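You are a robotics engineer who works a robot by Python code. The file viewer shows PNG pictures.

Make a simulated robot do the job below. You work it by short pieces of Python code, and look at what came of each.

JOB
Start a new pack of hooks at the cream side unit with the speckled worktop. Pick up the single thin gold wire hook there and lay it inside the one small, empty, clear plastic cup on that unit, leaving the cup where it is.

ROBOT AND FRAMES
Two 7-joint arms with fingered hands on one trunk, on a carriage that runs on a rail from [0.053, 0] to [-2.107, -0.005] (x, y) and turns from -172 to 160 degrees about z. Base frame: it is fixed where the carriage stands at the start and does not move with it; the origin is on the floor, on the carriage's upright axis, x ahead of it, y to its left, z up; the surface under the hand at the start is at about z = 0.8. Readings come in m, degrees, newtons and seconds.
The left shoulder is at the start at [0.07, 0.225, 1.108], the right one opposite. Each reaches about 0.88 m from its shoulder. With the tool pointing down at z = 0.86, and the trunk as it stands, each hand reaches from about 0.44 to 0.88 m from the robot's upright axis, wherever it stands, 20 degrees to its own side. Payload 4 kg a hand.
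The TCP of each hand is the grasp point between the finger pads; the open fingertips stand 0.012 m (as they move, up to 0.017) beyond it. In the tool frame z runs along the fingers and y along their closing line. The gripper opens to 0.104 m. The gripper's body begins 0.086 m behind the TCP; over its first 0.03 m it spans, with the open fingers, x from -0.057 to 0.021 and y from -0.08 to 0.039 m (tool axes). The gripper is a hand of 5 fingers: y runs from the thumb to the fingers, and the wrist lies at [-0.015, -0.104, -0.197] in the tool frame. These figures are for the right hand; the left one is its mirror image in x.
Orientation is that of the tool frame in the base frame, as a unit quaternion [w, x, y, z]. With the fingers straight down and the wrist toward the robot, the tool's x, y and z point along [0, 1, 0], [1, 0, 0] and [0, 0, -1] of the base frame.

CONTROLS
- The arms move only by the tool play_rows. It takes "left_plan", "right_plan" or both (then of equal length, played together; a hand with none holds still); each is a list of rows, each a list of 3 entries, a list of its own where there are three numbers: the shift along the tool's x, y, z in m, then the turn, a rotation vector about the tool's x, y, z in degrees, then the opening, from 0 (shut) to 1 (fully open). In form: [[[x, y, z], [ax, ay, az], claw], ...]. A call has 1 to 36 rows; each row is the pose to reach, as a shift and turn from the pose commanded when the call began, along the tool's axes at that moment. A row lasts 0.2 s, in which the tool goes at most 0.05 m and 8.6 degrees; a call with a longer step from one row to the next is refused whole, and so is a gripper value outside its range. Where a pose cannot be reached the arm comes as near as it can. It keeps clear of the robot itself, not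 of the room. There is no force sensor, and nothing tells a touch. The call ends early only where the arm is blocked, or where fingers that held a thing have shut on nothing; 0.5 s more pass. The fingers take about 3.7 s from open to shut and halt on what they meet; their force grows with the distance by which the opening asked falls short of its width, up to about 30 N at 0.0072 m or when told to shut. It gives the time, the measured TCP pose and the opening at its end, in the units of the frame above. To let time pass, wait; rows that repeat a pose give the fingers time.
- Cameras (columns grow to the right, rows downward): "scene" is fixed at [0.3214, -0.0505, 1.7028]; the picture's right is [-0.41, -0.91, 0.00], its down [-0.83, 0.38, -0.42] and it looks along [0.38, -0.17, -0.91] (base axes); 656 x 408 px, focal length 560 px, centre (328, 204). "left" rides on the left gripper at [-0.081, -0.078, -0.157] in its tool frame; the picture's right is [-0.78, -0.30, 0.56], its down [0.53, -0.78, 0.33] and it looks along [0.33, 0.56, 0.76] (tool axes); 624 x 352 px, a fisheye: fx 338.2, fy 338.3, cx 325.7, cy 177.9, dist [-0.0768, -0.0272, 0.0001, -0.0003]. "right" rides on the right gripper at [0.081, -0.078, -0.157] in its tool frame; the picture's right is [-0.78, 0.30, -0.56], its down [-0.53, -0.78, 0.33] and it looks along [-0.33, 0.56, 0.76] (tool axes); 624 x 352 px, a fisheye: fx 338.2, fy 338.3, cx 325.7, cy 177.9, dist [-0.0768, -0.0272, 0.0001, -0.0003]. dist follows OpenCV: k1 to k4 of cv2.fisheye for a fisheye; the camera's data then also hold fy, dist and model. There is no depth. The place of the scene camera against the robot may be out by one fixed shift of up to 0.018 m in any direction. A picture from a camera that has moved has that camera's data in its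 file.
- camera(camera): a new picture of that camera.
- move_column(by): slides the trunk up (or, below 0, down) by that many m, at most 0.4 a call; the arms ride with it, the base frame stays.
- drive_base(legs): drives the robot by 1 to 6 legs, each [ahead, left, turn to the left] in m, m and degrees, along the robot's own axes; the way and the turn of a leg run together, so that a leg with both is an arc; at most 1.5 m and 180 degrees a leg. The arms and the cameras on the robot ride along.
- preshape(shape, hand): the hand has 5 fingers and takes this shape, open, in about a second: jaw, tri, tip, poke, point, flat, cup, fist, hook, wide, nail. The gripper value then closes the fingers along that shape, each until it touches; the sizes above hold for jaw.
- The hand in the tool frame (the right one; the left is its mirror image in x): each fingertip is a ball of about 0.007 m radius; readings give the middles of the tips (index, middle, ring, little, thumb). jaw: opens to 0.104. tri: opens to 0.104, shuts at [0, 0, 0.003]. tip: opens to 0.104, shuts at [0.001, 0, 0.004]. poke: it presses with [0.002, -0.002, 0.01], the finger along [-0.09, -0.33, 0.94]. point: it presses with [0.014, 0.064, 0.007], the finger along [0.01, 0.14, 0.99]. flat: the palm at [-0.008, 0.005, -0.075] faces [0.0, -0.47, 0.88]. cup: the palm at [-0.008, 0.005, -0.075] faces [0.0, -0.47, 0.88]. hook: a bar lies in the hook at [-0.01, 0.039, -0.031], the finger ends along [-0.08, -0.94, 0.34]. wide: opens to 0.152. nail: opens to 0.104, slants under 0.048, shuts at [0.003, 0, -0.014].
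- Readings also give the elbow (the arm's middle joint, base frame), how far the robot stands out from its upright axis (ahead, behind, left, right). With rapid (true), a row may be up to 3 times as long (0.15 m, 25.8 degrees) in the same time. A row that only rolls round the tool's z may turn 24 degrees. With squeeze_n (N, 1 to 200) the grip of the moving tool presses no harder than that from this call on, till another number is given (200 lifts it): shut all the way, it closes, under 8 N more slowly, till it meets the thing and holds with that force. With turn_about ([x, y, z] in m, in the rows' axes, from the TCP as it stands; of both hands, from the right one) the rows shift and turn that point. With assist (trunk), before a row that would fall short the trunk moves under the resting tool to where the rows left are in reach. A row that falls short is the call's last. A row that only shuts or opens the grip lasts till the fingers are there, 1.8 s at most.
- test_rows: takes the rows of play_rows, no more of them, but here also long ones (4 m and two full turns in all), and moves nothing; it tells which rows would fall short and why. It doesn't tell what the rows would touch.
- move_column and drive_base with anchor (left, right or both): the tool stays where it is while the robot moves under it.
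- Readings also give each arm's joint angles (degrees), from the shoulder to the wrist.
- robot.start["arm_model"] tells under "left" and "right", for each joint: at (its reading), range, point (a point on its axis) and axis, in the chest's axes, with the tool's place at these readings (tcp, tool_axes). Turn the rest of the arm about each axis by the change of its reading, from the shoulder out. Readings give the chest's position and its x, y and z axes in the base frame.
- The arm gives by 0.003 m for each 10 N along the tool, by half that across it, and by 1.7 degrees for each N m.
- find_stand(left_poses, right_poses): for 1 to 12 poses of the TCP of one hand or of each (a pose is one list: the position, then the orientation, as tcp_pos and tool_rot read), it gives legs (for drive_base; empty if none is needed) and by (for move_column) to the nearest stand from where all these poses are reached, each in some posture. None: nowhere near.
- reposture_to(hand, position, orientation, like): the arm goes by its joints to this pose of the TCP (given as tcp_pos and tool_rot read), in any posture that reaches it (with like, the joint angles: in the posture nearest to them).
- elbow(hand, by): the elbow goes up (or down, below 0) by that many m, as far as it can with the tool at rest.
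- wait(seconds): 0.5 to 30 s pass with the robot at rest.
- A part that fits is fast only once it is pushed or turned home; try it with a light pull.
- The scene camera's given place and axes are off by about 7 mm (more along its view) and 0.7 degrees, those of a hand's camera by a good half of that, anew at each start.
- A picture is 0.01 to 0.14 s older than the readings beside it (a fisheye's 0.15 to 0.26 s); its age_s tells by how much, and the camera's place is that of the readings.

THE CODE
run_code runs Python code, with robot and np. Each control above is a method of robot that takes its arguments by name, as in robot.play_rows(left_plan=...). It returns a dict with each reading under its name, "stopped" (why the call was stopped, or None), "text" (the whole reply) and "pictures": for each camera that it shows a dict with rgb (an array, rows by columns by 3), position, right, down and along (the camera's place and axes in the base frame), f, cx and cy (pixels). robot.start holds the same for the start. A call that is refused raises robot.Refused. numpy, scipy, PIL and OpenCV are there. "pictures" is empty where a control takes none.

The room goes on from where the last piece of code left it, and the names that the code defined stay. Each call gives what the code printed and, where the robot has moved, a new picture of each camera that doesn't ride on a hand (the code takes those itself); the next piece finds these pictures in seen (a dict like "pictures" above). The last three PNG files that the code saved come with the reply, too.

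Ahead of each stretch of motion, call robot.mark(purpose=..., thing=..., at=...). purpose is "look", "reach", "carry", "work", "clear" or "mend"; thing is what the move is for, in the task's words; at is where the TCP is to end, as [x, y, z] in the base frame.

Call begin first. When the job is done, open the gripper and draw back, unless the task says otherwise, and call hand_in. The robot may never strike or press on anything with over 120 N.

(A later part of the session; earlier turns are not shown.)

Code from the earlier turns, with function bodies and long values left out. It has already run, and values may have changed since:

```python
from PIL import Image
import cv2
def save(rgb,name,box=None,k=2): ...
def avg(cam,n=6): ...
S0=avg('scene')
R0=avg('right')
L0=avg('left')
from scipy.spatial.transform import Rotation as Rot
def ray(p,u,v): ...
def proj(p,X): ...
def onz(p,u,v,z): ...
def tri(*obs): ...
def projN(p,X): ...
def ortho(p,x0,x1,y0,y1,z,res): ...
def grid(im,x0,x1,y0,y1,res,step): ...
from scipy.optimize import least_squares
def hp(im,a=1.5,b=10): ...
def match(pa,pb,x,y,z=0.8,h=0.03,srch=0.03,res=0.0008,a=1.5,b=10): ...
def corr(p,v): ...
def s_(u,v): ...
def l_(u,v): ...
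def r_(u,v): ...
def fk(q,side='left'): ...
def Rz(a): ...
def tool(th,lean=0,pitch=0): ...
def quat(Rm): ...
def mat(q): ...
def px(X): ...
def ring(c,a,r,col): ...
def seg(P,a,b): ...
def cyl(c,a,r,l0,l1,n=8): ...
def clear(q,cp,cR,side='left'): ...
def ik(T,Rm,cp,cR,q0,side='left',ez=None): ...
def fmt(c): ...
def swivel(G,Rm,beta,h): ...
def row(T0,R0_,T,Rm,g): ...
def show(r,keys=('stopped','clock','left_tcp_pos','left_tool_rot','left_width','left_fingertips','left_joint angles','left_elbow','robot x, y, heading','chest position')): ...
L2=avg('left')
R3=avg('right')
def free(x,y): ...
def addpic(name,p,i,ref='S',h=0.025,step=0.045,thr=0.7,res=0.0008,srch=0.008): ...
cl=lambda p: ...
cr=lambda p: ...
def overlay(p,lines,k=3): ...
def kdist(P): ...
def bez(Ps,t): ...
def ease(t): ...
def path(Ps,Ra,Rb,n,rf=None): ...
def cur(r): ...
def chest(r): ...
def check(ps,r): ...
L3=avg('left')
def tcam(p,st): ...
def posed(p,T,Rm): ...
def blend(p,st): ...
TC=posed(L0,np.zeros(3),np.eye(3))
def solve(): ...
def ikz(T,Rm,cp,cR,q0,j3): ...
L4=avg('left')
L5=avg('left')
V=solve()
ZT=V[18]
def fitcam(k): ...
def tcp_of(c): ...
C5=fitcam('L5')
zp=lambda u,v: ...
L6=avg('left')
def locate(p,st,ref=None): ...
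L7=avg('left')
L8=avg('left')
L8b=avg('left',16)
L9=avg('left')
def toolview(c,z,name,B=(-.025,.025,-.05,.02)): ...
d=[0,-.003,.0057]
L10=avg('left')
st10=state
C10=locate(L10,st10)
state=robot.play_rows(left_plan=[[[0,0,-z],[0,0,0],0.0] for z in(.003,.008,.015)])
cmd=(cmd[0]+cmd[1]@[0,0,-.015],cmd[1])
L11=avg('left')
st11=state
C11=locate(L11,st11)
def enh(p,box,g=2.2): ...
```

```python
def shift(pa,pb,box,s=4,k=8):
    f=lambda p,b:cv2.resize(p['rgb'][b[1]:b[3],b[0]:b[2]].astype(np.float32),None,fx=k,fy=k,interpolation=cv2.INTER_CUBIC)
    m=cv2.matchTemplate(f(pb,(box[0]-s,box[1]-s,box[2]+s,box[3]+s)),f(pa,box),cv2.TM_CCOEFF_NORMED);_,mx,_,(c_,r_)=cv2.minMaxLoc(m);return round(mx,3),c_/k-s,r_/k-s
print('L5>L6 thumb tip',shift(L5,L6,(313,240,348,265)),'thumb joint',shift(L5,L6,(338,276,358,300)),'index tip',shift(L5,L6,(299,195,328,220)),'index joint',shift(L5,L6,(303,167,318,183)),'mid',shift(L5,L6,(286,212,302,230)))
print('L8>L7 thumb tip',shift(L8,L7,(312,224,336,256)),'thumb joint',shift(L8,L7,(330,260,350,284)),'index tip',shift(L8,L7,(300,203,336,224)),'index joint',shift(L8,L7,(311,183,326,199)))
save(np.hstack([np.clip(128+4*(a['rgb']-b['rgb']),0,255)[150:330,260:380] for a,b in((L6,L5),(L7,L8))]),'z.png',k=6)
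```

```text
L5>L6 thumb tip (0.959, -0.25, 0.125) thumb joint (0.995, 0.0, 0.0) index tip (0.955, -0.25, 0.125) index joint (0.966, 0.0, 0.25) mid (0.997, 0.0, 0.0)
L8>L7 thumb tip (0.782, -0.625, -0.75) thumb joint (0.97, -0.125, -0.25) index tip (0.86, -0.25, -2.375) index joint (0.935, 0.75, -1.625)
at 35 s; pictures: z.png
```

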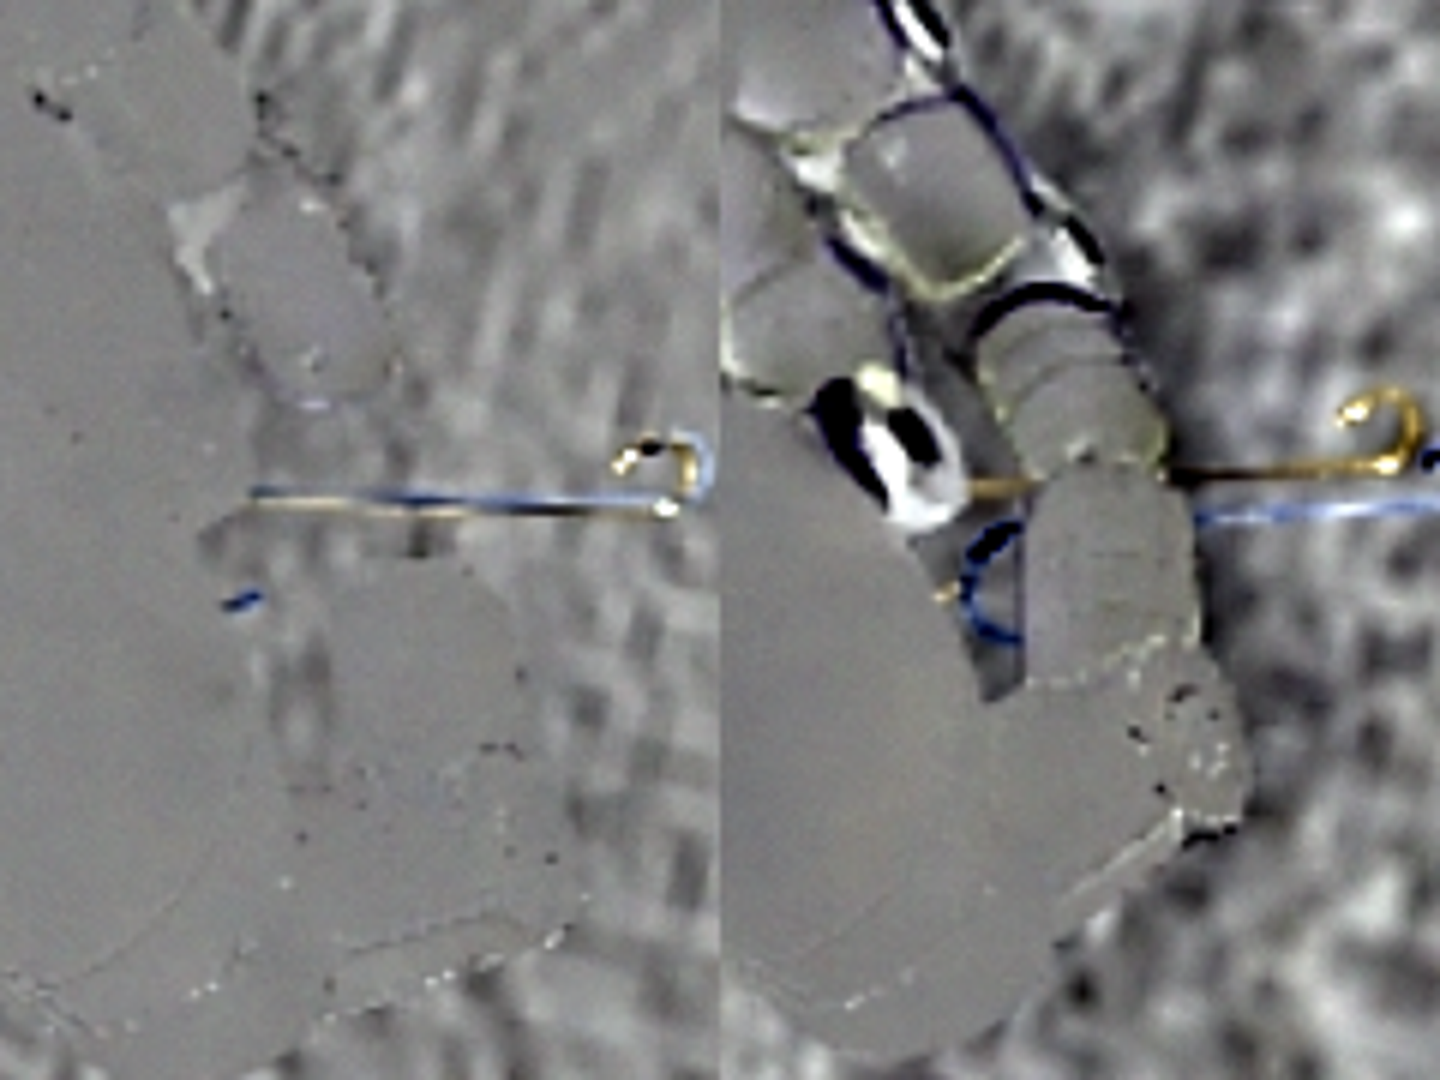

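```python
ct=corr(TC,V[6:12])
def tangent(p,u,v,half=0.075,n=600):
    o,d=ray(ct,u,v);e1=ct['right']-d*(ct['right']@d);e1/=np.linalg.norm(e1);e2=np.cross(d,e1)
    t=np.linspace(-half,half,n);A_,B_=np.meshgrid(t,t);X=o+d+A_[...,None]*e1+B_[...,None]*e2
    uv=projN(ct,X).astype(np.float32);return cv2.remap(p['rgb'].astype(np.float32),uv[...,0],uv[...,1],cv2.INTER_CUBIC),d,e1,e2,2*half/(n-1)
outs=[]
for nm,p,u,v in(('th L8',L8b,339.3,271.2),('th L10',L10,344,281.5),('th L9',L9,349.2,294.2),('th L4',L4,347.5,289.5),('th L11',L11,339.8,275.5),('th open',L2,361.3,315),('ix L8',L8b,318.9,191.1),('ix L3',L3,312.5,177.5),('pip L8',L8b,293,154.7),('ix open',L0,313,149)):
    im,d,e1,e2,sc_=tangent(p,u,v);g=im[...,1]
    c0=g[290:310,290:310].mean();ringv=np.median([g[int(300+rr*np.sin(a)),int(300+rr*np.cos(a))] for a in((1.25,4.39) if nm[:2]=='th' else (1.0,4.14)) for rr in((110,120,130) if nm[:2]=='th' else (85,90,95))])
    m=(g<(c0+ringv)/2).astype(np.uint8);_,lab=cv2.connectedComponents(m);m=(lab==lab[300,300]).astype(np.uint8)
    cs,_=cv2.findContours(m,cv2.RETR_EXTERNAL,cv2.CHAIN_APPROX_NONE);el=cv2.fitEllipse(max(cs,key=len));(cx_,cy_),(mi,ma),ang=el
    k=mi/ma;a=np.radians(ang);dv=np.cos(a)*e1+np.sin(a)*e2;dv*=np.sign(dv@e1);nrm=-k*d+np.sqrt(1-k*k)*dv
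    print(nm,'ratio %.3f major %.4f'%(k,ma*sc_),nrm)
    o=np.clip(im*1.6,0,255).astype(np.uint8).copy();cv2.ellipse(o,el,(255,0,0),1);cv2.ellipse(o,(el[0],(mi*2.5,ma*2.5),ang),(0,255,0),1);outs.append(o[80:520,120:480])
Image.fromarray(np.vstack([np.hstack(outs[:5]),np.hstack(outs[5:])])).save('z.png')
```

```text
th L8 ratio 0.532 major 0.0410 [-0.9897 -0.1216 -0.0753]
th L10 ratio 0.543 major 0.0420 [-0.9891 -0.1138 -0.093 ]
th L9 ratio 0.565 major 0.0416 [-0.9867 -0.1071 -0.1222]
th L4 ratio 0.536 major 0.0419 [-0.993  -0.0653 -0.098 ]
th L11 ratio 0.551 major 0.0414 [-0.9885 -0.1154 -0.0975]
th open ratio 0.458 major 0.0425 [-0.9937 -0.1115 -0.0071]
ix L8 ratio 0.326 major 0.0303 [-0.9988  0.0107  0.0467]
ix L3 ratio 0.300 major 0.0303 [-0.9972  0.0101  0.0736]
pip L8 ratio 0.272 major 0.0350 [-0.9948  0.0721  0.0715]
ix open ratio 0.980 major 0.1777 [-0.4449 -0.6894 -0.5716]
at 35 s; pictures: z.png
```

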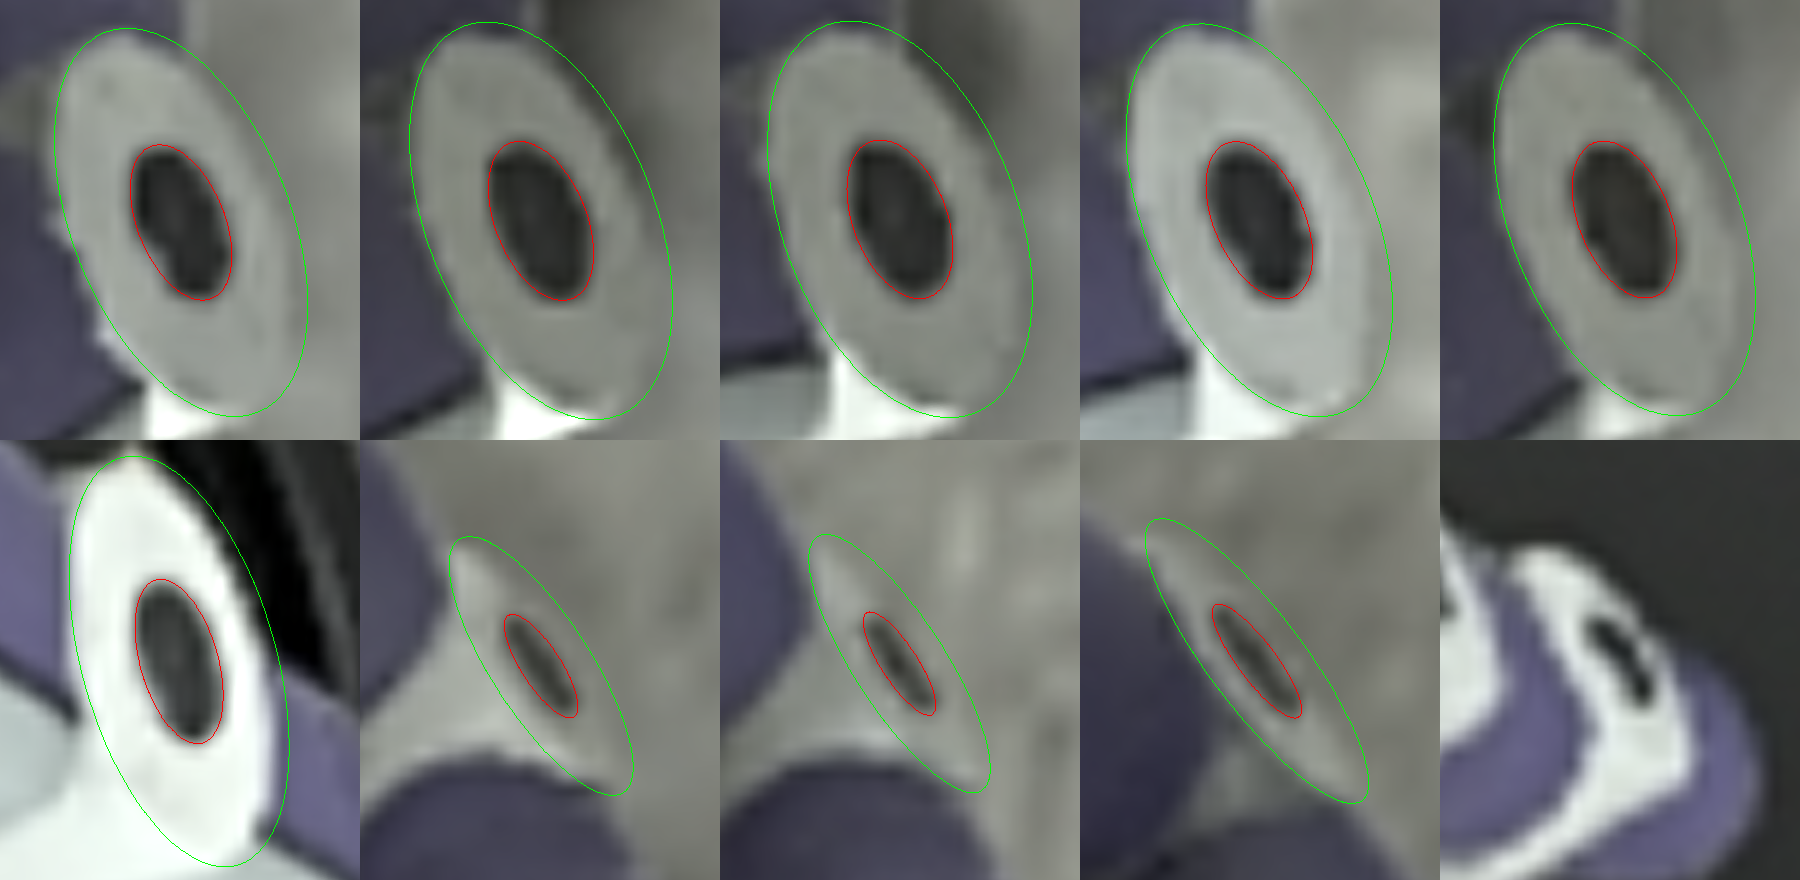

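```python
T11,R11=tcp_of(C11)
print('bend centre',T11+R11@[-.0003,-.0039,0],'tip',T11+R11@[-.0036,-.012,0],'small',T11+R11@[-.0437,-.0355,0])
Sc=corr(S0,V[:6]);CL0,CL1,CL2,CR0=fitcam('L'),fitcam('L1'),fitcam('L2'),fitcam('R')
print('mug',tri((Sc,740/2.5-.5,643/2.5-.5),(CL0,591.5,158.5),(CR0,117.5,129.5),(CL1,518,253)))
print('handle lower',tri((Sc,462/2.5-.5,590/2.5-.5),(CL0,455.5,152),(CR0,103.5,38.5),(CL1,366,270)))
B=(0.42,.9,-0.22,0.16)
save(np.hstack([grid(ortho(p,*B,ZT,0.0005),*B,0.0005,0.02) for p in(Sc,CL1)]),'o.png',k=1)
B=(0.43,.53,-0.1,0.1)
save(np.vstack([grid(np.clip(1.3*ortho(p,*B,ZT,0.00025),0,255),*B,0.00025,0.01) for p in(Sc,CL0,CR0)]),'o2.png',k=1)
```

```text
bend centre [0.8356 0.0023 0.8001] tip [ 0.8341 -0.0063  0.8001] small [ 0.8557 -0.0475  0.8005]
mug (array([ 0.6129, -0.1452,  0.869 ]), [0.0009, 0.0008, 0.0005, 0.0009])
handle lower (array([0.7243, 0.0003, 0.867 ]), [0.0032, 0.0011, 0.0009, 0.0013])
at 35 s; pictures: o.png, o2.png
```

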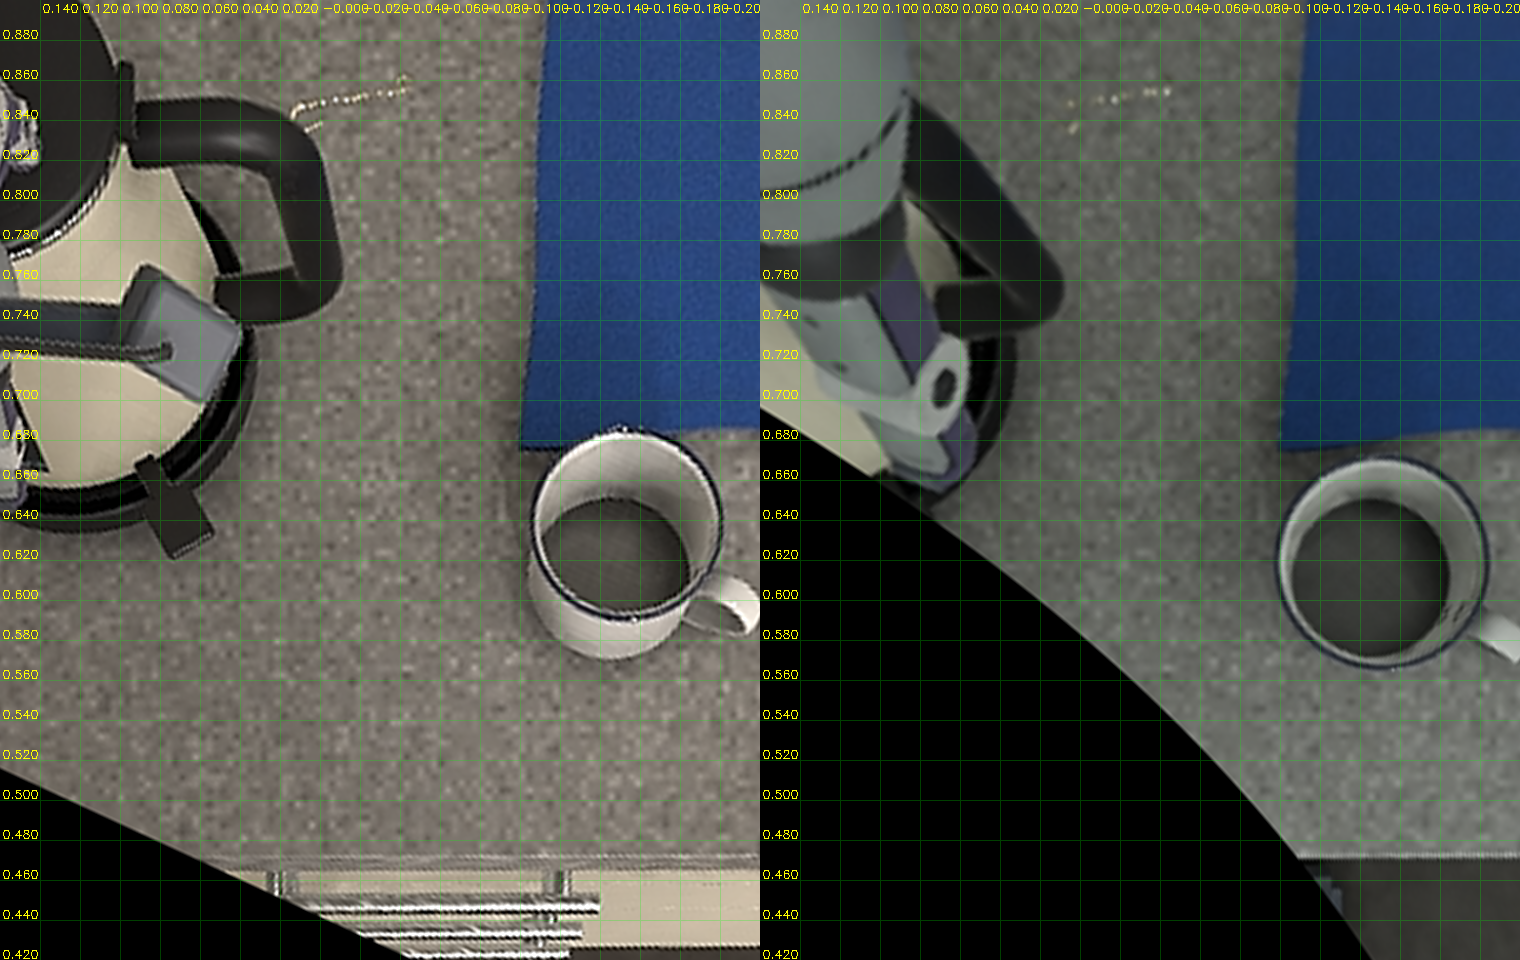

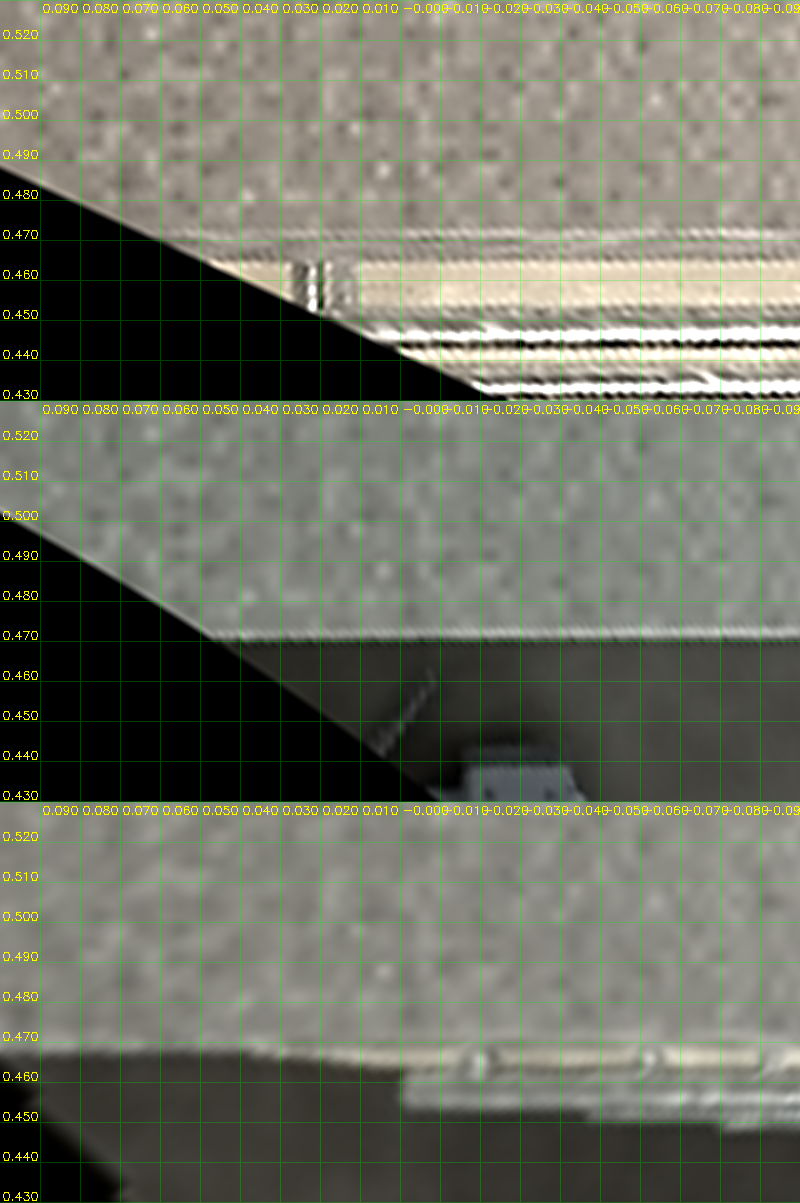

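```python
def caps(a,b,r): return [np.r_[np.array(a)+(np.array(b)-a)*t,r] for t in np.linspace(0,1,7)]
def boxp(x,y,z): return [np.r_[a,b,c_,0] for a in np.linspace(*x,5) for b in np.linspace(*y,5) for c_ in np.linspace(*z,4)]
HP=np.array(caps([-.014,.064,0],[-.013,.056,-.04],.009)+caps([-.013,.056,-.04],[-.012,.033,-.08],.011)+boxp((0,.058),(-.015,.041),(-.085,-.025))+caps([0,-.035,-.105],[-.005,-.035,-.055],.02)+caps([-.005,-.035,-.055],[-.01,-.015,-.025],.014)+boxp((-.024,.058),(-.08,.03),(-.116,-.086)))
def mdist(P):
    r_=np.hypot(P[:,0]-.613,P[:,1]+.145)-.0445;dz=P[:,2]-.872
    return np.hypot(np.maximum(r_,0),np.maximum(dz,0))+np.minimum(np.maximum(r_,dz),0)
def hclear(T,Rm,HP_=None):
    HP_=HP if HP_ is None else HP_;P=HP_[:,:3]@Rm.T+T
    return 'kettle %.3f mug %.3f switch %.3f'%((kdist(P)-HP_[:,3]).min(),(mdist(P)-HP_[:,3]).min(),(seg(P,[.622,.062,.826],[.66,.085,.826])-.016-HP_[:,3]).min())
PT=np.array([-.014,.0635,0.0])
cp,cR=chest(state)
way=[(.8356,.0023,78),(.80,-.028,84),(.77,-.04,88),(.727,-.04,90),(.70,-.028,88),(.68,-.012,80),(.65,0,60),(.62,0,35),(.58,0,0),(.54,0,-30),(.50,0,-50),(.457,0,-50)]
for dh,j3 in((0,-95),(-.08,-95),(-.08,-40)):
  q=np.array(state['left_joint angles']);print('trunk',dh)
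  for i,(x,y,th) in enumerate(way):
    Rm=tool(th,0,8);T=np.array([x,y,ZT+.006])-Rm@PT
    q,e=ikz(T,Rm,cp+[0,0,dh],cR,q,j3) if i==0 else ik(T,Rm,cp+[0,0,dh],cR,q)
    c_=clear(q,cp+[0,0,dh],cR);print(x,y,th,q.round(),round(e,1),hclear(T,Rm),'arm',min(c_[k] for k in('wrist','fore','flange','cam')),c_['elbow'])
print(tool(0,0,8)@[0,0,1])
```

```text
trunk 0
0.8356 0.0023 78 [ 57.  37. -95.  30.  73. -72. 131.] 0.0 kettle 0.022 mug 0.093 switch 0.117 arm 0.054 [0.566 0.031 1.203]
0.8 -0.028 84 [ 58.  35. -95.  33.  73. -77. 141.] 0.0 kettle 0.017 mug 0.068 switch 0.125 arm 0.076 [0.563 0.019 1.203]
0.77 -0.04 88 [ 58.  36. -94.  40.  74. -79. 149.] 0.0 kettle 0.035 mug 0.044 switch 0.124 arm 0.086 [0.566 0.024 1.205]
0.727 -0.04 90 [ 57.  41. -95.  54.  73. -81. 160.] 0.0 kettle 0.020 mug 0.008 switch 0.109 arm 0.09 [0.573 0.049 1.21 ]
0.7 -0.028 88 [ 57.  45. -96.  65.  71. -81. 166.] 0.0 kettle 0.019 mug 0.002 switch 0.091 arm 0.087 [0.578 0.074 1.216]
0.68 -0.012 80 [ 56.  50. -98.  76.  66. -80. 167.] 0.0 kettle 0.028 mug -0.002 switch 0.066 arm 0.088 [0.582 0.102 1.224]
0.65 0 60 [  55.   56. -104.   93.   53.  -78.  165.] 0.0 kettle 0.050 mug 0.009 switch 0.043 arm 0.116 [0.583 0.134 1.234]
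0.62 0 35 [  54.   60. -111.  107.   35.  -76.  158.] 0.0 kettle 0.068 mug 0.059 switch 0.037 arm 0.133 [0.581 0.16  1.241]
0.58 0 0 [  52.   67. -122.  117.    7.  -68.  143.] 0.0 kettle 0.091 mug 0.095 switch 0.045 arm 0.15 [0.574 0.203 1.257]
0.54 0 -30 [  51.   74. -129.  118.  -15.  -54.  129.] 0.0 kettle 0.094 mug 0.108 switch 0.047 arm 0.157 [0.565 0.237 1.278]
0.5 0 -50 [  51.   77. -132.  118.  -28.  -45.  120.] 0.0 kettle 0.113 mug 0.130 switch 0.063 arm 0.163 [0.56  0.251 1.288]
0.457 0 -50 [  46.   73. -133.  122.  -30.  -54.  122.] 0.0 kettle 0.155 mug 0.159 switch 0.106 arm 0.187 [0.561 0.239 1.268]
trunk -0.08
0.8356 0.0023 78 [ 65.  50. -95.  52.  70. -82. 138.] 0.0 kettle 0.022 mug 0.093 switch 0.117 arm 0.054 [0.594 0.085 1.177]
0.8 -0.028 84 [ 65.  47. -94.  54.  72. -86. 147.] 0.0 kettle 0.017 mug 0.068 switch 0.125 arm 0.075 [0.592 0.067 1.172]
0.77 -0.04 88 [ 65.  46. -94.  58.  73. -89. 155.] 0.0 kettle 0.035 mug 0.044 switch 0.124 arm 0.084 [0.591 0.067 1.171]
0.727 -0.04 90 [ 64.  49. -94.  69.  73. -90. 164.] 0.0 kettle 0.020 mug 0.008 switch 0.109 arm 0.089 [0.593 0.084 1.173]
0.7 -0.028 88 [ 63.  53. -94.  78.  72. -90. 169.] 0.0 kettle 0.019 mug 0.002 switch 0.091 arm 0.087 [0.593 0.106 1.177]
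0.68 -0.012 80 [ 63.  57. -96.  89.  68. -89. 169.] 0.0 kettle 0.028 mug -0.002 switch 0.066 arm 0.088 [0.593 0.132 1.183]
0.65 0 60 [  62.   63. -101.  106.   56.  -87.  164.] 0.0 kettle 0.050 mug 0.009 switch 0.043 arm 0.098 [0.59  0.164 1.192]
0.62 0 35 [  60.   68. -108.  119.   39.  -84.  154.] 0.0 kettle 0.068 mug 0.059 switch 0.037 arm 0.114 [0.583 0.195 1.2  ]
0.58 0 0 [  56.   78. -117.  130.   12.  -73.  134.] 0.0 kettle 0.091 mug 0.095 switch 0.045 arm 0.145 [0.564 0.249 1.221]
0.54 0 -30 [  53.   88. -121.  132.   -7.  -54.  114.] 0.0 kettle 0.094 mug 0.108 switch 0.047 arm 0.157 [0.54  0.294 1.25 ]
0.5 0 -50 [  50.   92. -123.  132.  -17.  -41.  102.] 0.0 kettle 0.113 mug 0.130 switch 0.063 arm 0.163 [0.527 0.311 1.266]
0.457 0 -50 [  47.   88. -126.  136.  -24.  -51.  107.] 0.0 kettle 0.155 mug 0.159 switch 0.106 arm 0.2 [0.537 0.298 1.249]
trunk -0.08
0.8356 0.0023 78 [ 42.  43. -40.  52.  33. -96. 127.] 0.0 kettle 0.022 mug 0.093 switch 0.117 arm 0.031 [0.556 0.092 1.095]
0.8 -0.028 84 [  42.   39.  -39.   54.   33. -102.  135.] 0.0 kettle 0.017 mug 0.068 switch 0.125 arm 0.053 [0.55  0.073 1.086]
0.77 -0.04 88 [  40.   38.  -38.   58.   33. -106.  142.] 0.0 kettle 0.035 mug 0.044 switch 0.124 arm 0.064 [0.543 0.073 1.077]
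0.727 -0.04 90 [  35.   39.  -36.   69.   35. -110.  150.] 0.0 kettle 0.020 mug 0.008 switch 0.109 arm 0.07 [0.534 0.093 1.063]
0.7 -0.028 88 [  29.   42.  -35.   78.   36. -112.  153.] 0.0 kettle 0.019 mug 0.002 switch 0.091 arm 0.07 [0.527 0.121 1.057]
0.68 -0.012 80 [  23.   46.  -36.   89.   37. -111.  151.] 0.0 kettle 0.028 mug -0.002 switch 0.066 arm 0.072 [0.522 0.157 1.06 ]
0.65 0 60 [  15.   54.  -40.  106.   35. -106.  145.] 0.0 kettle 0.050 mug 0.009 switch 0.043 arm 0.09 [0.519 0.208 1.079]
0.62 0 35 [  9.  63. -47. 119.  27. -96. 135.] 0.0 kettle 0.068 mug 0.059 switch 0.037 arm 0.117 [0.521 0.25  1.114]
0.58 0 0 [  0.  77. -56. 130.  11. -75. 121.] 0.0 kettle 0.091 mug 0.095 switch 0.045 arm 0.155 [0.528 0.291 1.186]
0.54 0 -30 [ -6.  88. -62. 132.  -6. -54. 111.] 0.0 kettle 0.094 mug 0.108 switch 0.047 arm 0.157 [0.533 0.303 1.246]
0.5 0 -50 [ -8.  92. -65. 132. -18. -42. 105.] 0.0 kettle 0.113 mug 0.130 switch 0.063 arm 0.163 [0.534 0.303 1.269]
0.457 0 -50 [-11.  88. -67. 136. -23. -50. 105.] 0.0 kettle 0.155 mug 0.159 switch 0.106 arm 0.203 [0.53  0.306 1.247]
[-0.1392  0.     -0.9903]
at 35 s; pictures: none, as the robot has not moved
```

```python
RP=tool(80,0,8);GP=np.array([.8356,.0023,ZT+.007+.012])-RP@PT
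Tc=np.array([.8372,.0056,.8045])
robot.mark(purpose='mend',thing='thin gold wire hook',at=(GP-[0,0,.013]).tolist())
ps=path([Tc,Tc+[0,-.005,.025],GP],cmd[1],RP,7)
check(ps,state)
state=robot.play_rows(left_plan=[row(Tc,cmd[1],T,Rm,0.0) for T,Rm in ps]);show(state);cmd=(GP.copy(),RP.copy());print(GP)
if not state['stopped']:
    state=robot.preshape(shape='point',hand='left');show(state)
L12=avg('left');st12=state;save(L12['rgb'],'l.png');save(np.clip(L12['rgb']*1.6,0,255),'z.png',(270,110,440,230),8)
```

```text
[0.837 0.005 0.807] 0.0 {'wrist': 0.039, 'fore': 0.029, 'flange': 0.026, 'palm': 0.019, 'cam': 0.14, 'elbow': array([0.574, 0.076, 1.207])} tips 0.017
[0.836 0.002 0.813] 0.0 {'wrist': 0.046, 'fore': 0.036, 'flange': 0.029, 'palm': 0.018, 'cam': 0.144, 'elbow': array([0.575, 0.075, 1.209])} tips 0.018
[ 0.833 -0.007  0.82 ] 0.0 {'wrist': 0.059, 'fore': 0.047, 'flange': 0.034, 'palm': 0.019, 'cam': 0.15, 'elbow': array([0.576, 0.071, 1.212])} tips 0.022
[ 0.828 -0.02   0.824] 0.0 {'wrist': 0.074, 'fore': 0.058, 'flange': 0.039, 'palm': 0.023, 'cam': 0.157, 'elbow': array([0.575, 0.064, 1.212])} tips 0.03
[ 0.82  -0.036  0.826] 0.0 {'wrist': 0.09, 'fore': 0.069, 'flange': 0.046, 'palm': 0.031, 'cam': 0.163, 'elbow': array([0.573, 0.053, 1.21 ])} tips 0.033
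[ 0.814 -0.051  0.826] 0.0 {'wrist': 0.101, 'fore': 0.077, 'flange': 0.054, 'palm': 0.026, 'cam': 0.167, 'elbow': array([0.571, 0.042, 1.208])} tips 0.027
[ 0.811 -0.057  0.826] 0.0 {'wrist': 0.105, 'fore': 0.081, 'flange': 0.057, 'palm': 0.026, 'cam': 0.168, 'elbow': array([0.57 , 0.038, 1.207])} tips 0.026
stopped None
clock 36.4
left_tcp_pos [0.8099, -0.0573, 0.826]
left_tool_rot [-0.007, 0.086, 0.994, -0.071]
left_width 0.0
left_fingertips [[-0.0035, 0.0024, -0.014], [0.008, -0.0039, -0.0544], [0.0237, -0.0064, -0.0607], [0.0366, -0.0068, -0.0666], [-0.0022, -0.01, -0.0161]]
left_joint angles [56.9, 38.8, -88.7, 32.4, 68.3, -75.7, 132.7]
left_elbow [0.5712, 0.0382, 1.2028]
robot x, y, heading [0.0503, 0.0029, -50.2]
chest position [0.051, -0.0003, 1.3571]
[ 0.8109 -0.0572  0.8259]
stopped None
clock 38.0
left_tcp_pos [0.8102, -0.0568, 0.8261]
left_tool_rot [-0.007, 0.086, 0.994, -0.071]
left_width 0.0
left_fingertips [[-0.0147, 0.066, -0.0024], [0.0098, -0.0079, -0.0514], [0.0252, -0.011, -0.0567], [0.0366, -0.0095, -0.0626], [-0.0175, 0.0323, -0.0259]]
left_joint angles [56.9, 38.9, -88.7, 32.4, 68.3, -75.7, 132.6]
left_elbow [0.5712, 0.0382, 1.2028]
robot x, y, heading [0.0503, 0.0029, -50.2]
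chest position [0.051, -0.0002, 1.3571]
at 38 s; pictures: scene, l.png, z.png
```

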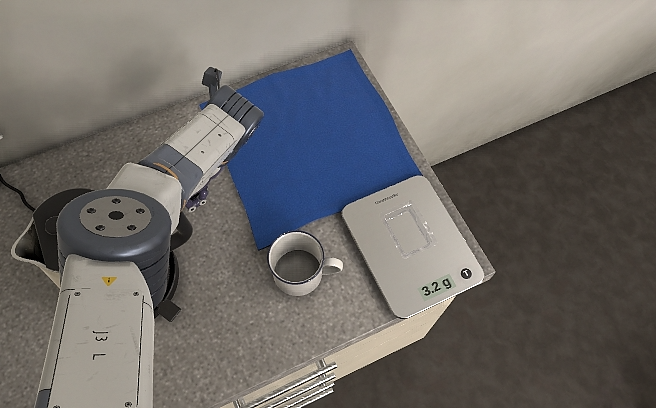

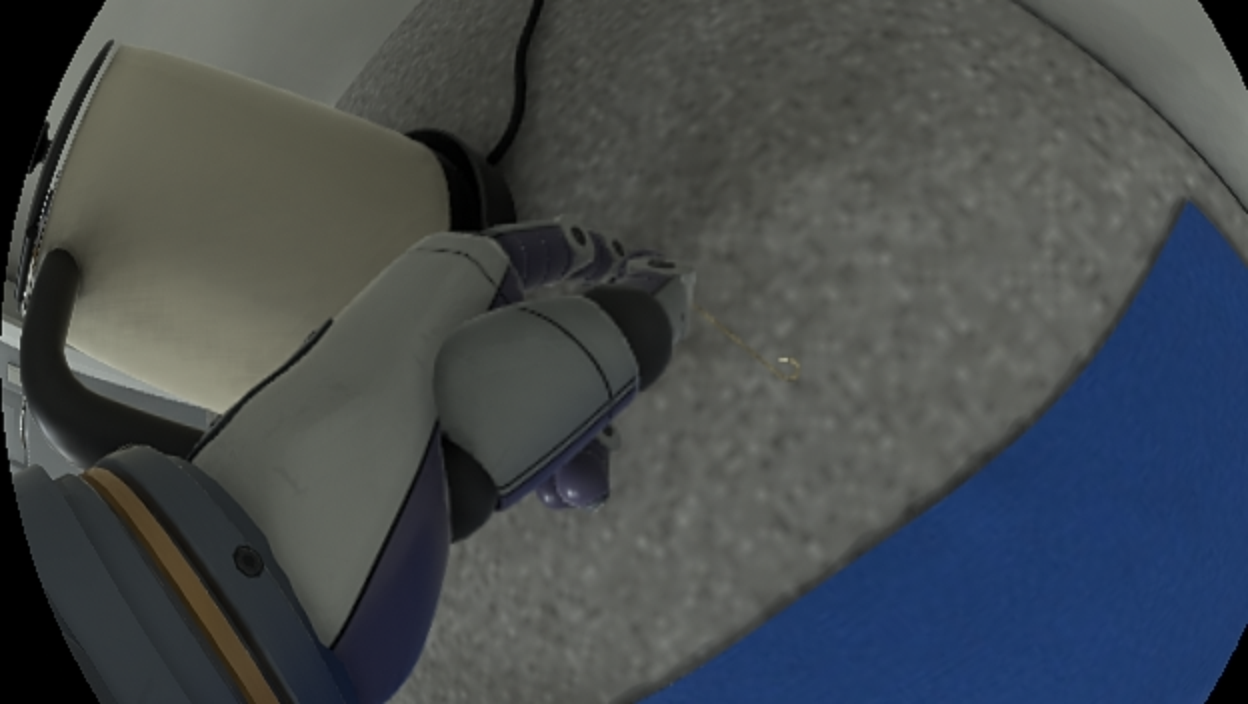

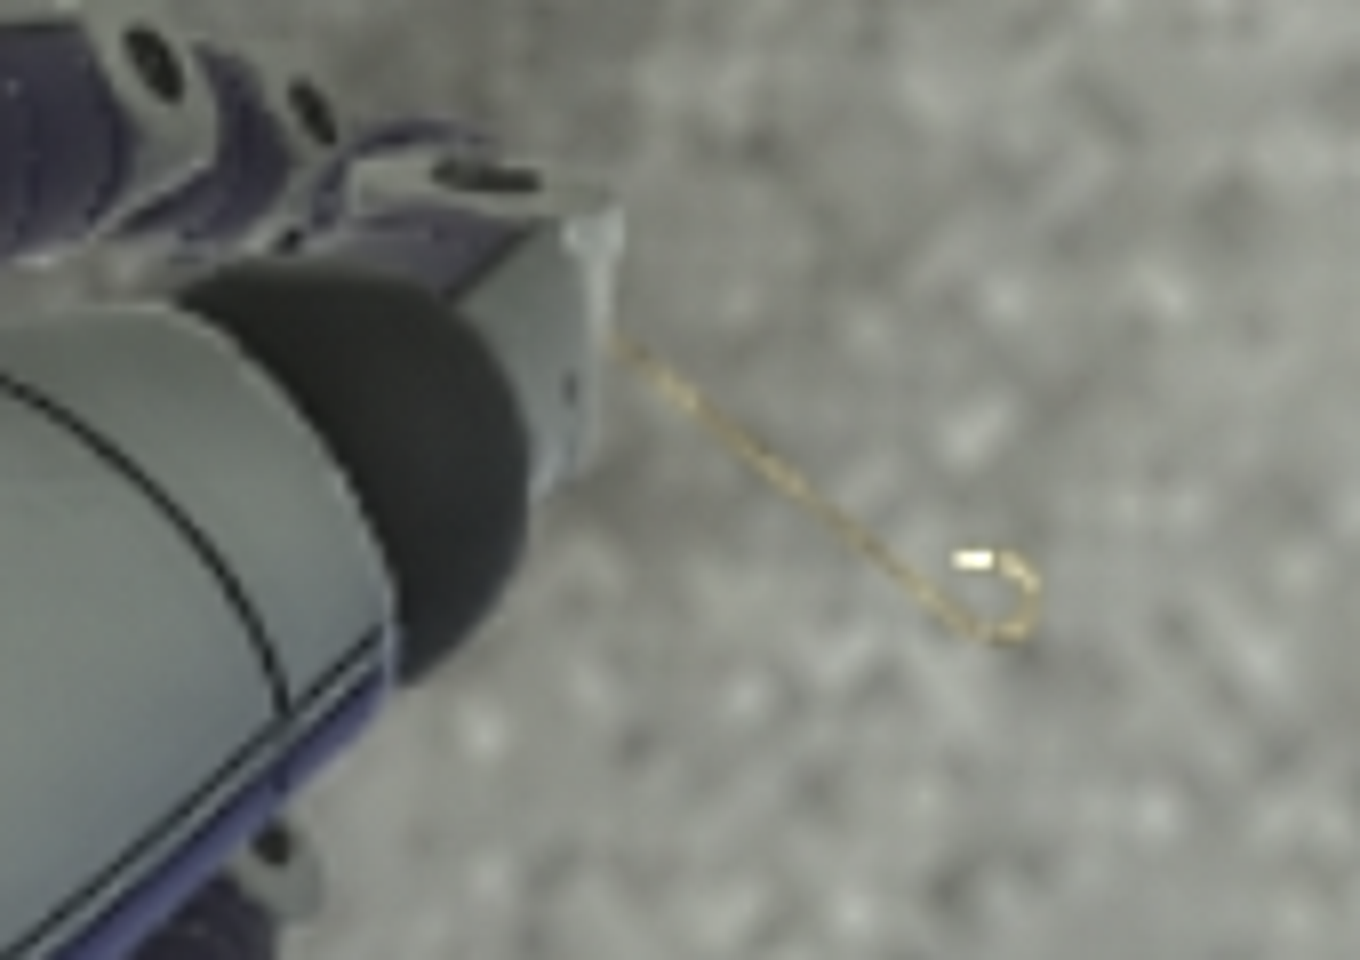

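```python
import time
time.sleep(0.6)
L13=avg('left');save(np.clip(L13['rgb']*1.6,0,255),'z.png',(270,110,440,230),8)
def handmask(uv): return (uv[0]<385 and uv[1]>105) or (uv[0]<275)
def locate(p,st,ref=None,xs=np.arange(.79,.99,.02),ys=np.arange(-.085,.1,.02),h=.012,res=.0004,mask=handmask,thr=.8):
    ref=ref or C5;c=cl(blend(p,st))
    for it in range(2):
        Xs=[];U=[]
        for x in xs:
            for y in ys:
                uv=proj(c,[x,y,ZT])
                if not(20<uv[1]<335 and uv[0]<605) or mask(uv): continue
                m,d=match(ref,c,x,y,ZT,h,.006 if it==0 else .002,res)
                if m>thr: Xs.append([x,y,ZT]);U.append(proj(c,[x+d[0],y+d[1],ZT]))
        o=least_squares(lambda v:np.r_[(projN(corr(c,v),Xs)-U).ravel(),v*30],np.zeros(6),x_scale=.001,loss='soft_l1',f_scale=.2);c=corr(c,o.x)
    T,Rm=tcp_of(c);Tr,Rr=cur(st);print('n',len(Xs),'rms',o.fun.std().round(2),'tcp',T,'minus reading',T-Tr,'turn',np.degrees(Rot.from_matrix(Rm@Rr.T).as_rotvec()));return c
C13=locate(L13,st12,C11)
# hook model in its own plane, from the rectified close view (tool axes of picture 11)
ang=np.radians(np.linspace(134,-63,25));cb=np.array([-.0003,-.0039])
HK=np.vstack([[[-.0418,-.0315],[-.0455,-.0332],[-.047,-.0355],[-.046,-.0378],[-.0437,-.0388],[-.0412,-.0374]],cb+.0062*np.c_[np.cos(ang),np.sin(ang)],[[-.0036,-.012]]])
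HW=np.c_[HK,np.zeros(len(HK))]@R11.T+T11;HW[:,2]=ZT+.0005
T13,R13=tcp_of(C13);tipw=T13+R13@st12['left_fingertips'][0];print('tip',tipw,'nominal',T13+R13@PT)
a=overlay(C13,[HW,cyl(tipw,tipw-C13['position'],.0067,0,0,1)],8)[110*8:210*8,290*8:420*8];b=overlay(C11,[HW],8)[200*8:300*8,310*8:440*8]
save(np.clip(np.hstack([a,b])*1.5,0,255),'o.png',k=1)
```

```text
n 49 rms 0.06 tcp [ 0.8122 -0.0568  0.825 ] minus reading [ 0.002  -0.     -0.0011] turn [-0.007  -0.3452 -0.0904]
tip [0.8381 0.0053 0.8181] nominal [0.8369 0.0026 0.816 ]
at 38 s; pictures: z.png
```

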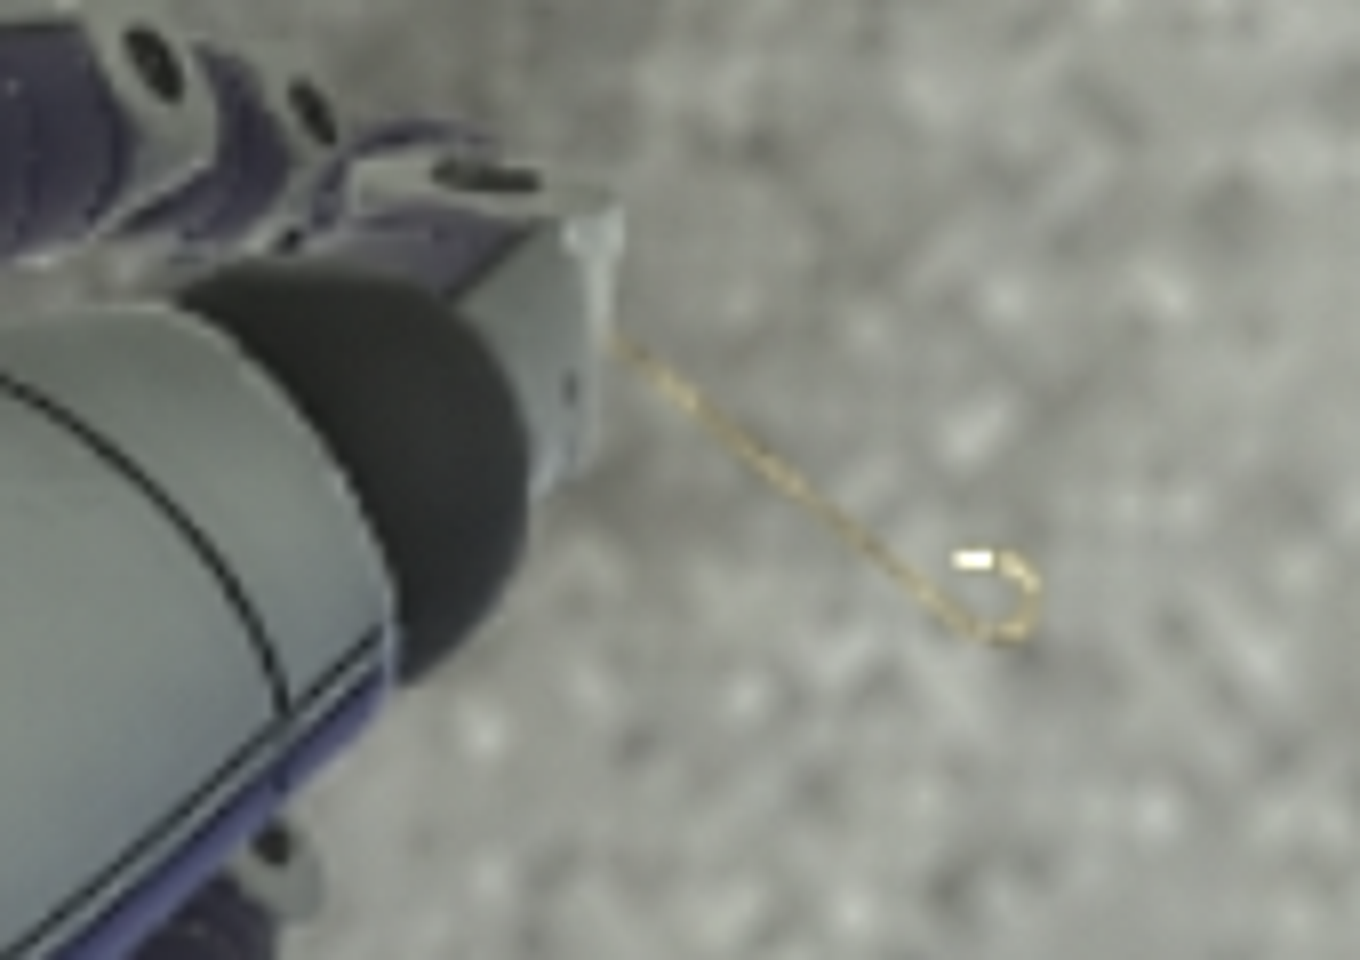

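View /workdir/runs/start0/o.png

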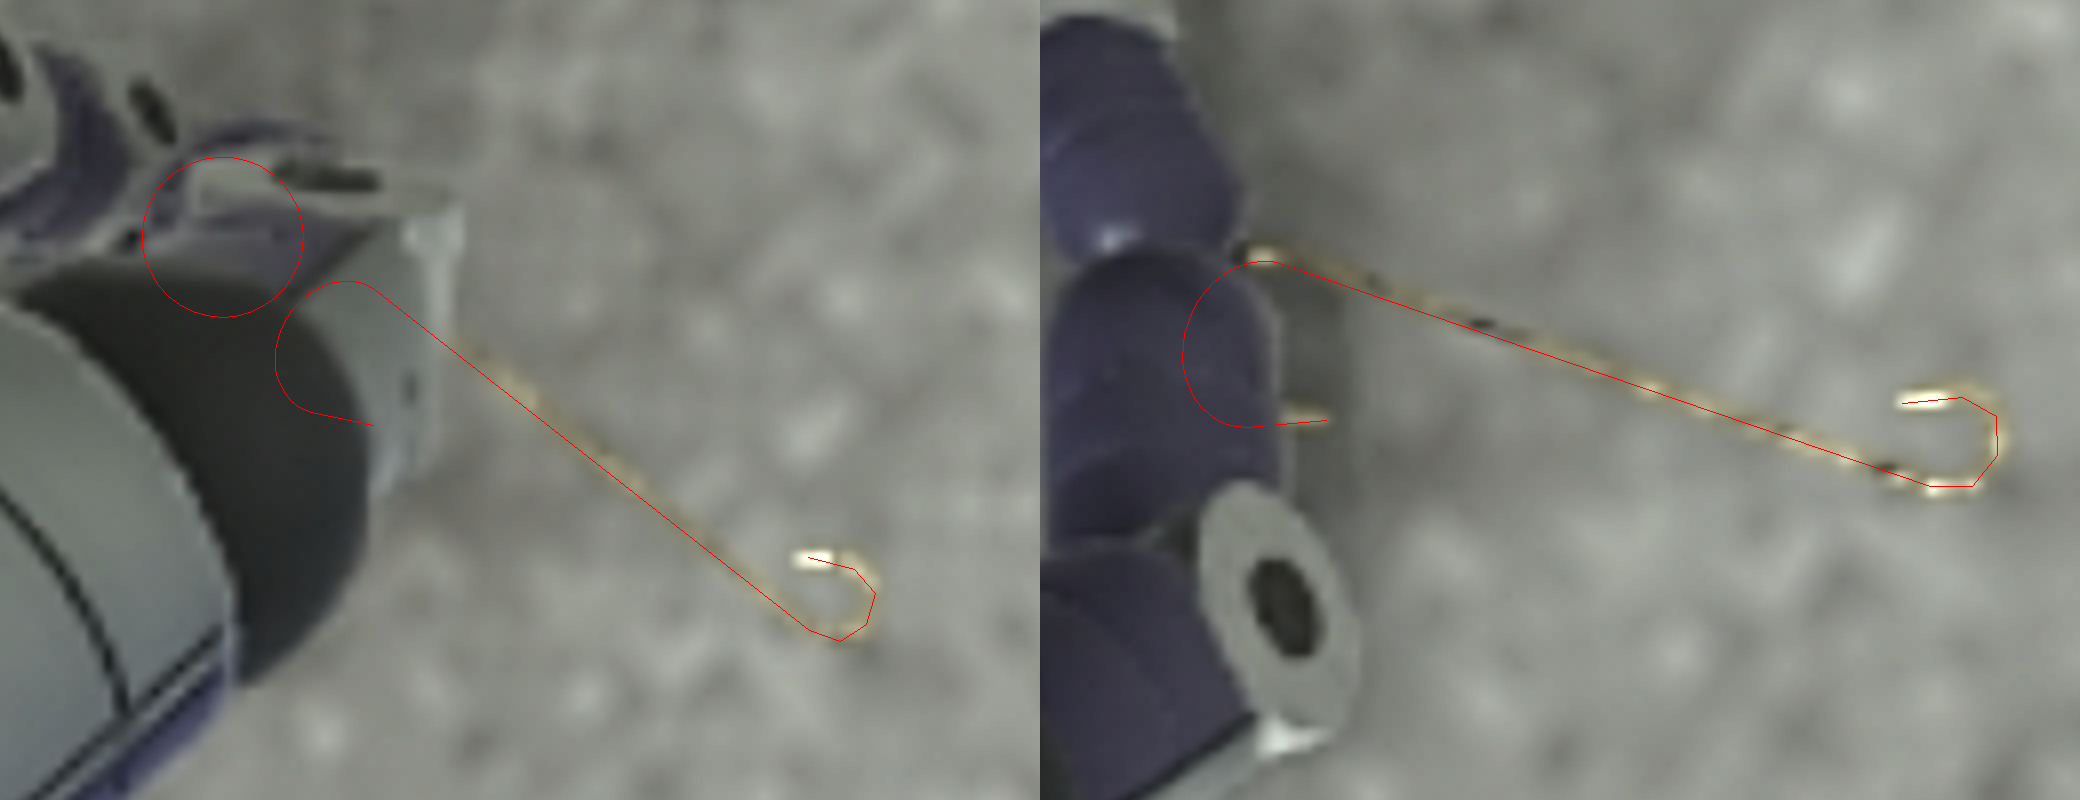

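```python
BC=np.array([.836,.0026,ZT+.0068])
dW=BC+[0,0,.004]-(tipw+T13+R13@PT)/2;d=cmd[1].T@dW
state=robot.play_rows(left_plan=[[(d*t).tolist(),[0,0,0],1.0] for t in(.45,.85,1.0)]);show(state);cmd=(cmd[0]+dW,cmd[1])
L14=avg('left');st14=state;C14=locate(L14,st14,C11)
T,Rm=cur(state);print('cmd',cmd[0],'tip by reading',T+Rm@state['left_fingertips'][0],'tip by picture 13 + shift',T13+dW+R13@state['left_fingertips'][0],'aim',BC)
T14,R14=tcp_of(C14);tw=T14+R14@state['left_fingertips'][0]
save(np.clip(1.5*overlay(C14,[HW,cyl(tw,tw-C14['position'],.0067,0,0,1)],6)[90*6:270*6,200*6:440*6],0,255),'o.png',k=1)
```

```text
stopped None
clock 39.0
left_tcp_pos [0.8097, -0.0597, 0.8185]
left_tool_rot [-0.007, 0.087, 0.994, -0.072]
left_width 0.0963
left_fingertips [[-0.0133, 0.0628, -0.0008], [0.01, -0.007, -0.0566], [0.0255, -0.0107, -0.0634], [0.0368, -0.0101, -0.0668], [-0.0168, 0.0315, -0.0267]]
left_joint angles [56.2, 37.1, -88.5, 29.6, 68.3, -74.7, 131.7]
left_elbow [0.5641, 0.0322, 1.1998]
robot x, y, heading [0.0503, 0.0029, -50.2]
chest position [0.051, -0.0002, 1.3571]
n 46 rms 0.07 tcp [ 0.8106 -0.0586  0.8178] minus reading [ 0.0009  0.0011 -0.0007] turn [ 0.0865 -0.345  -0.0161]
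cmd [ 0.8094 -0.0586  0.8178] tip by reading [ 0.8336 -0.0007  0.8102] tip by picture 13 + shift [0.8346 0.0008 0.8088] aim [0.836  0.0026 0.8049]
at 39 s; pictures: scene, o.png
```

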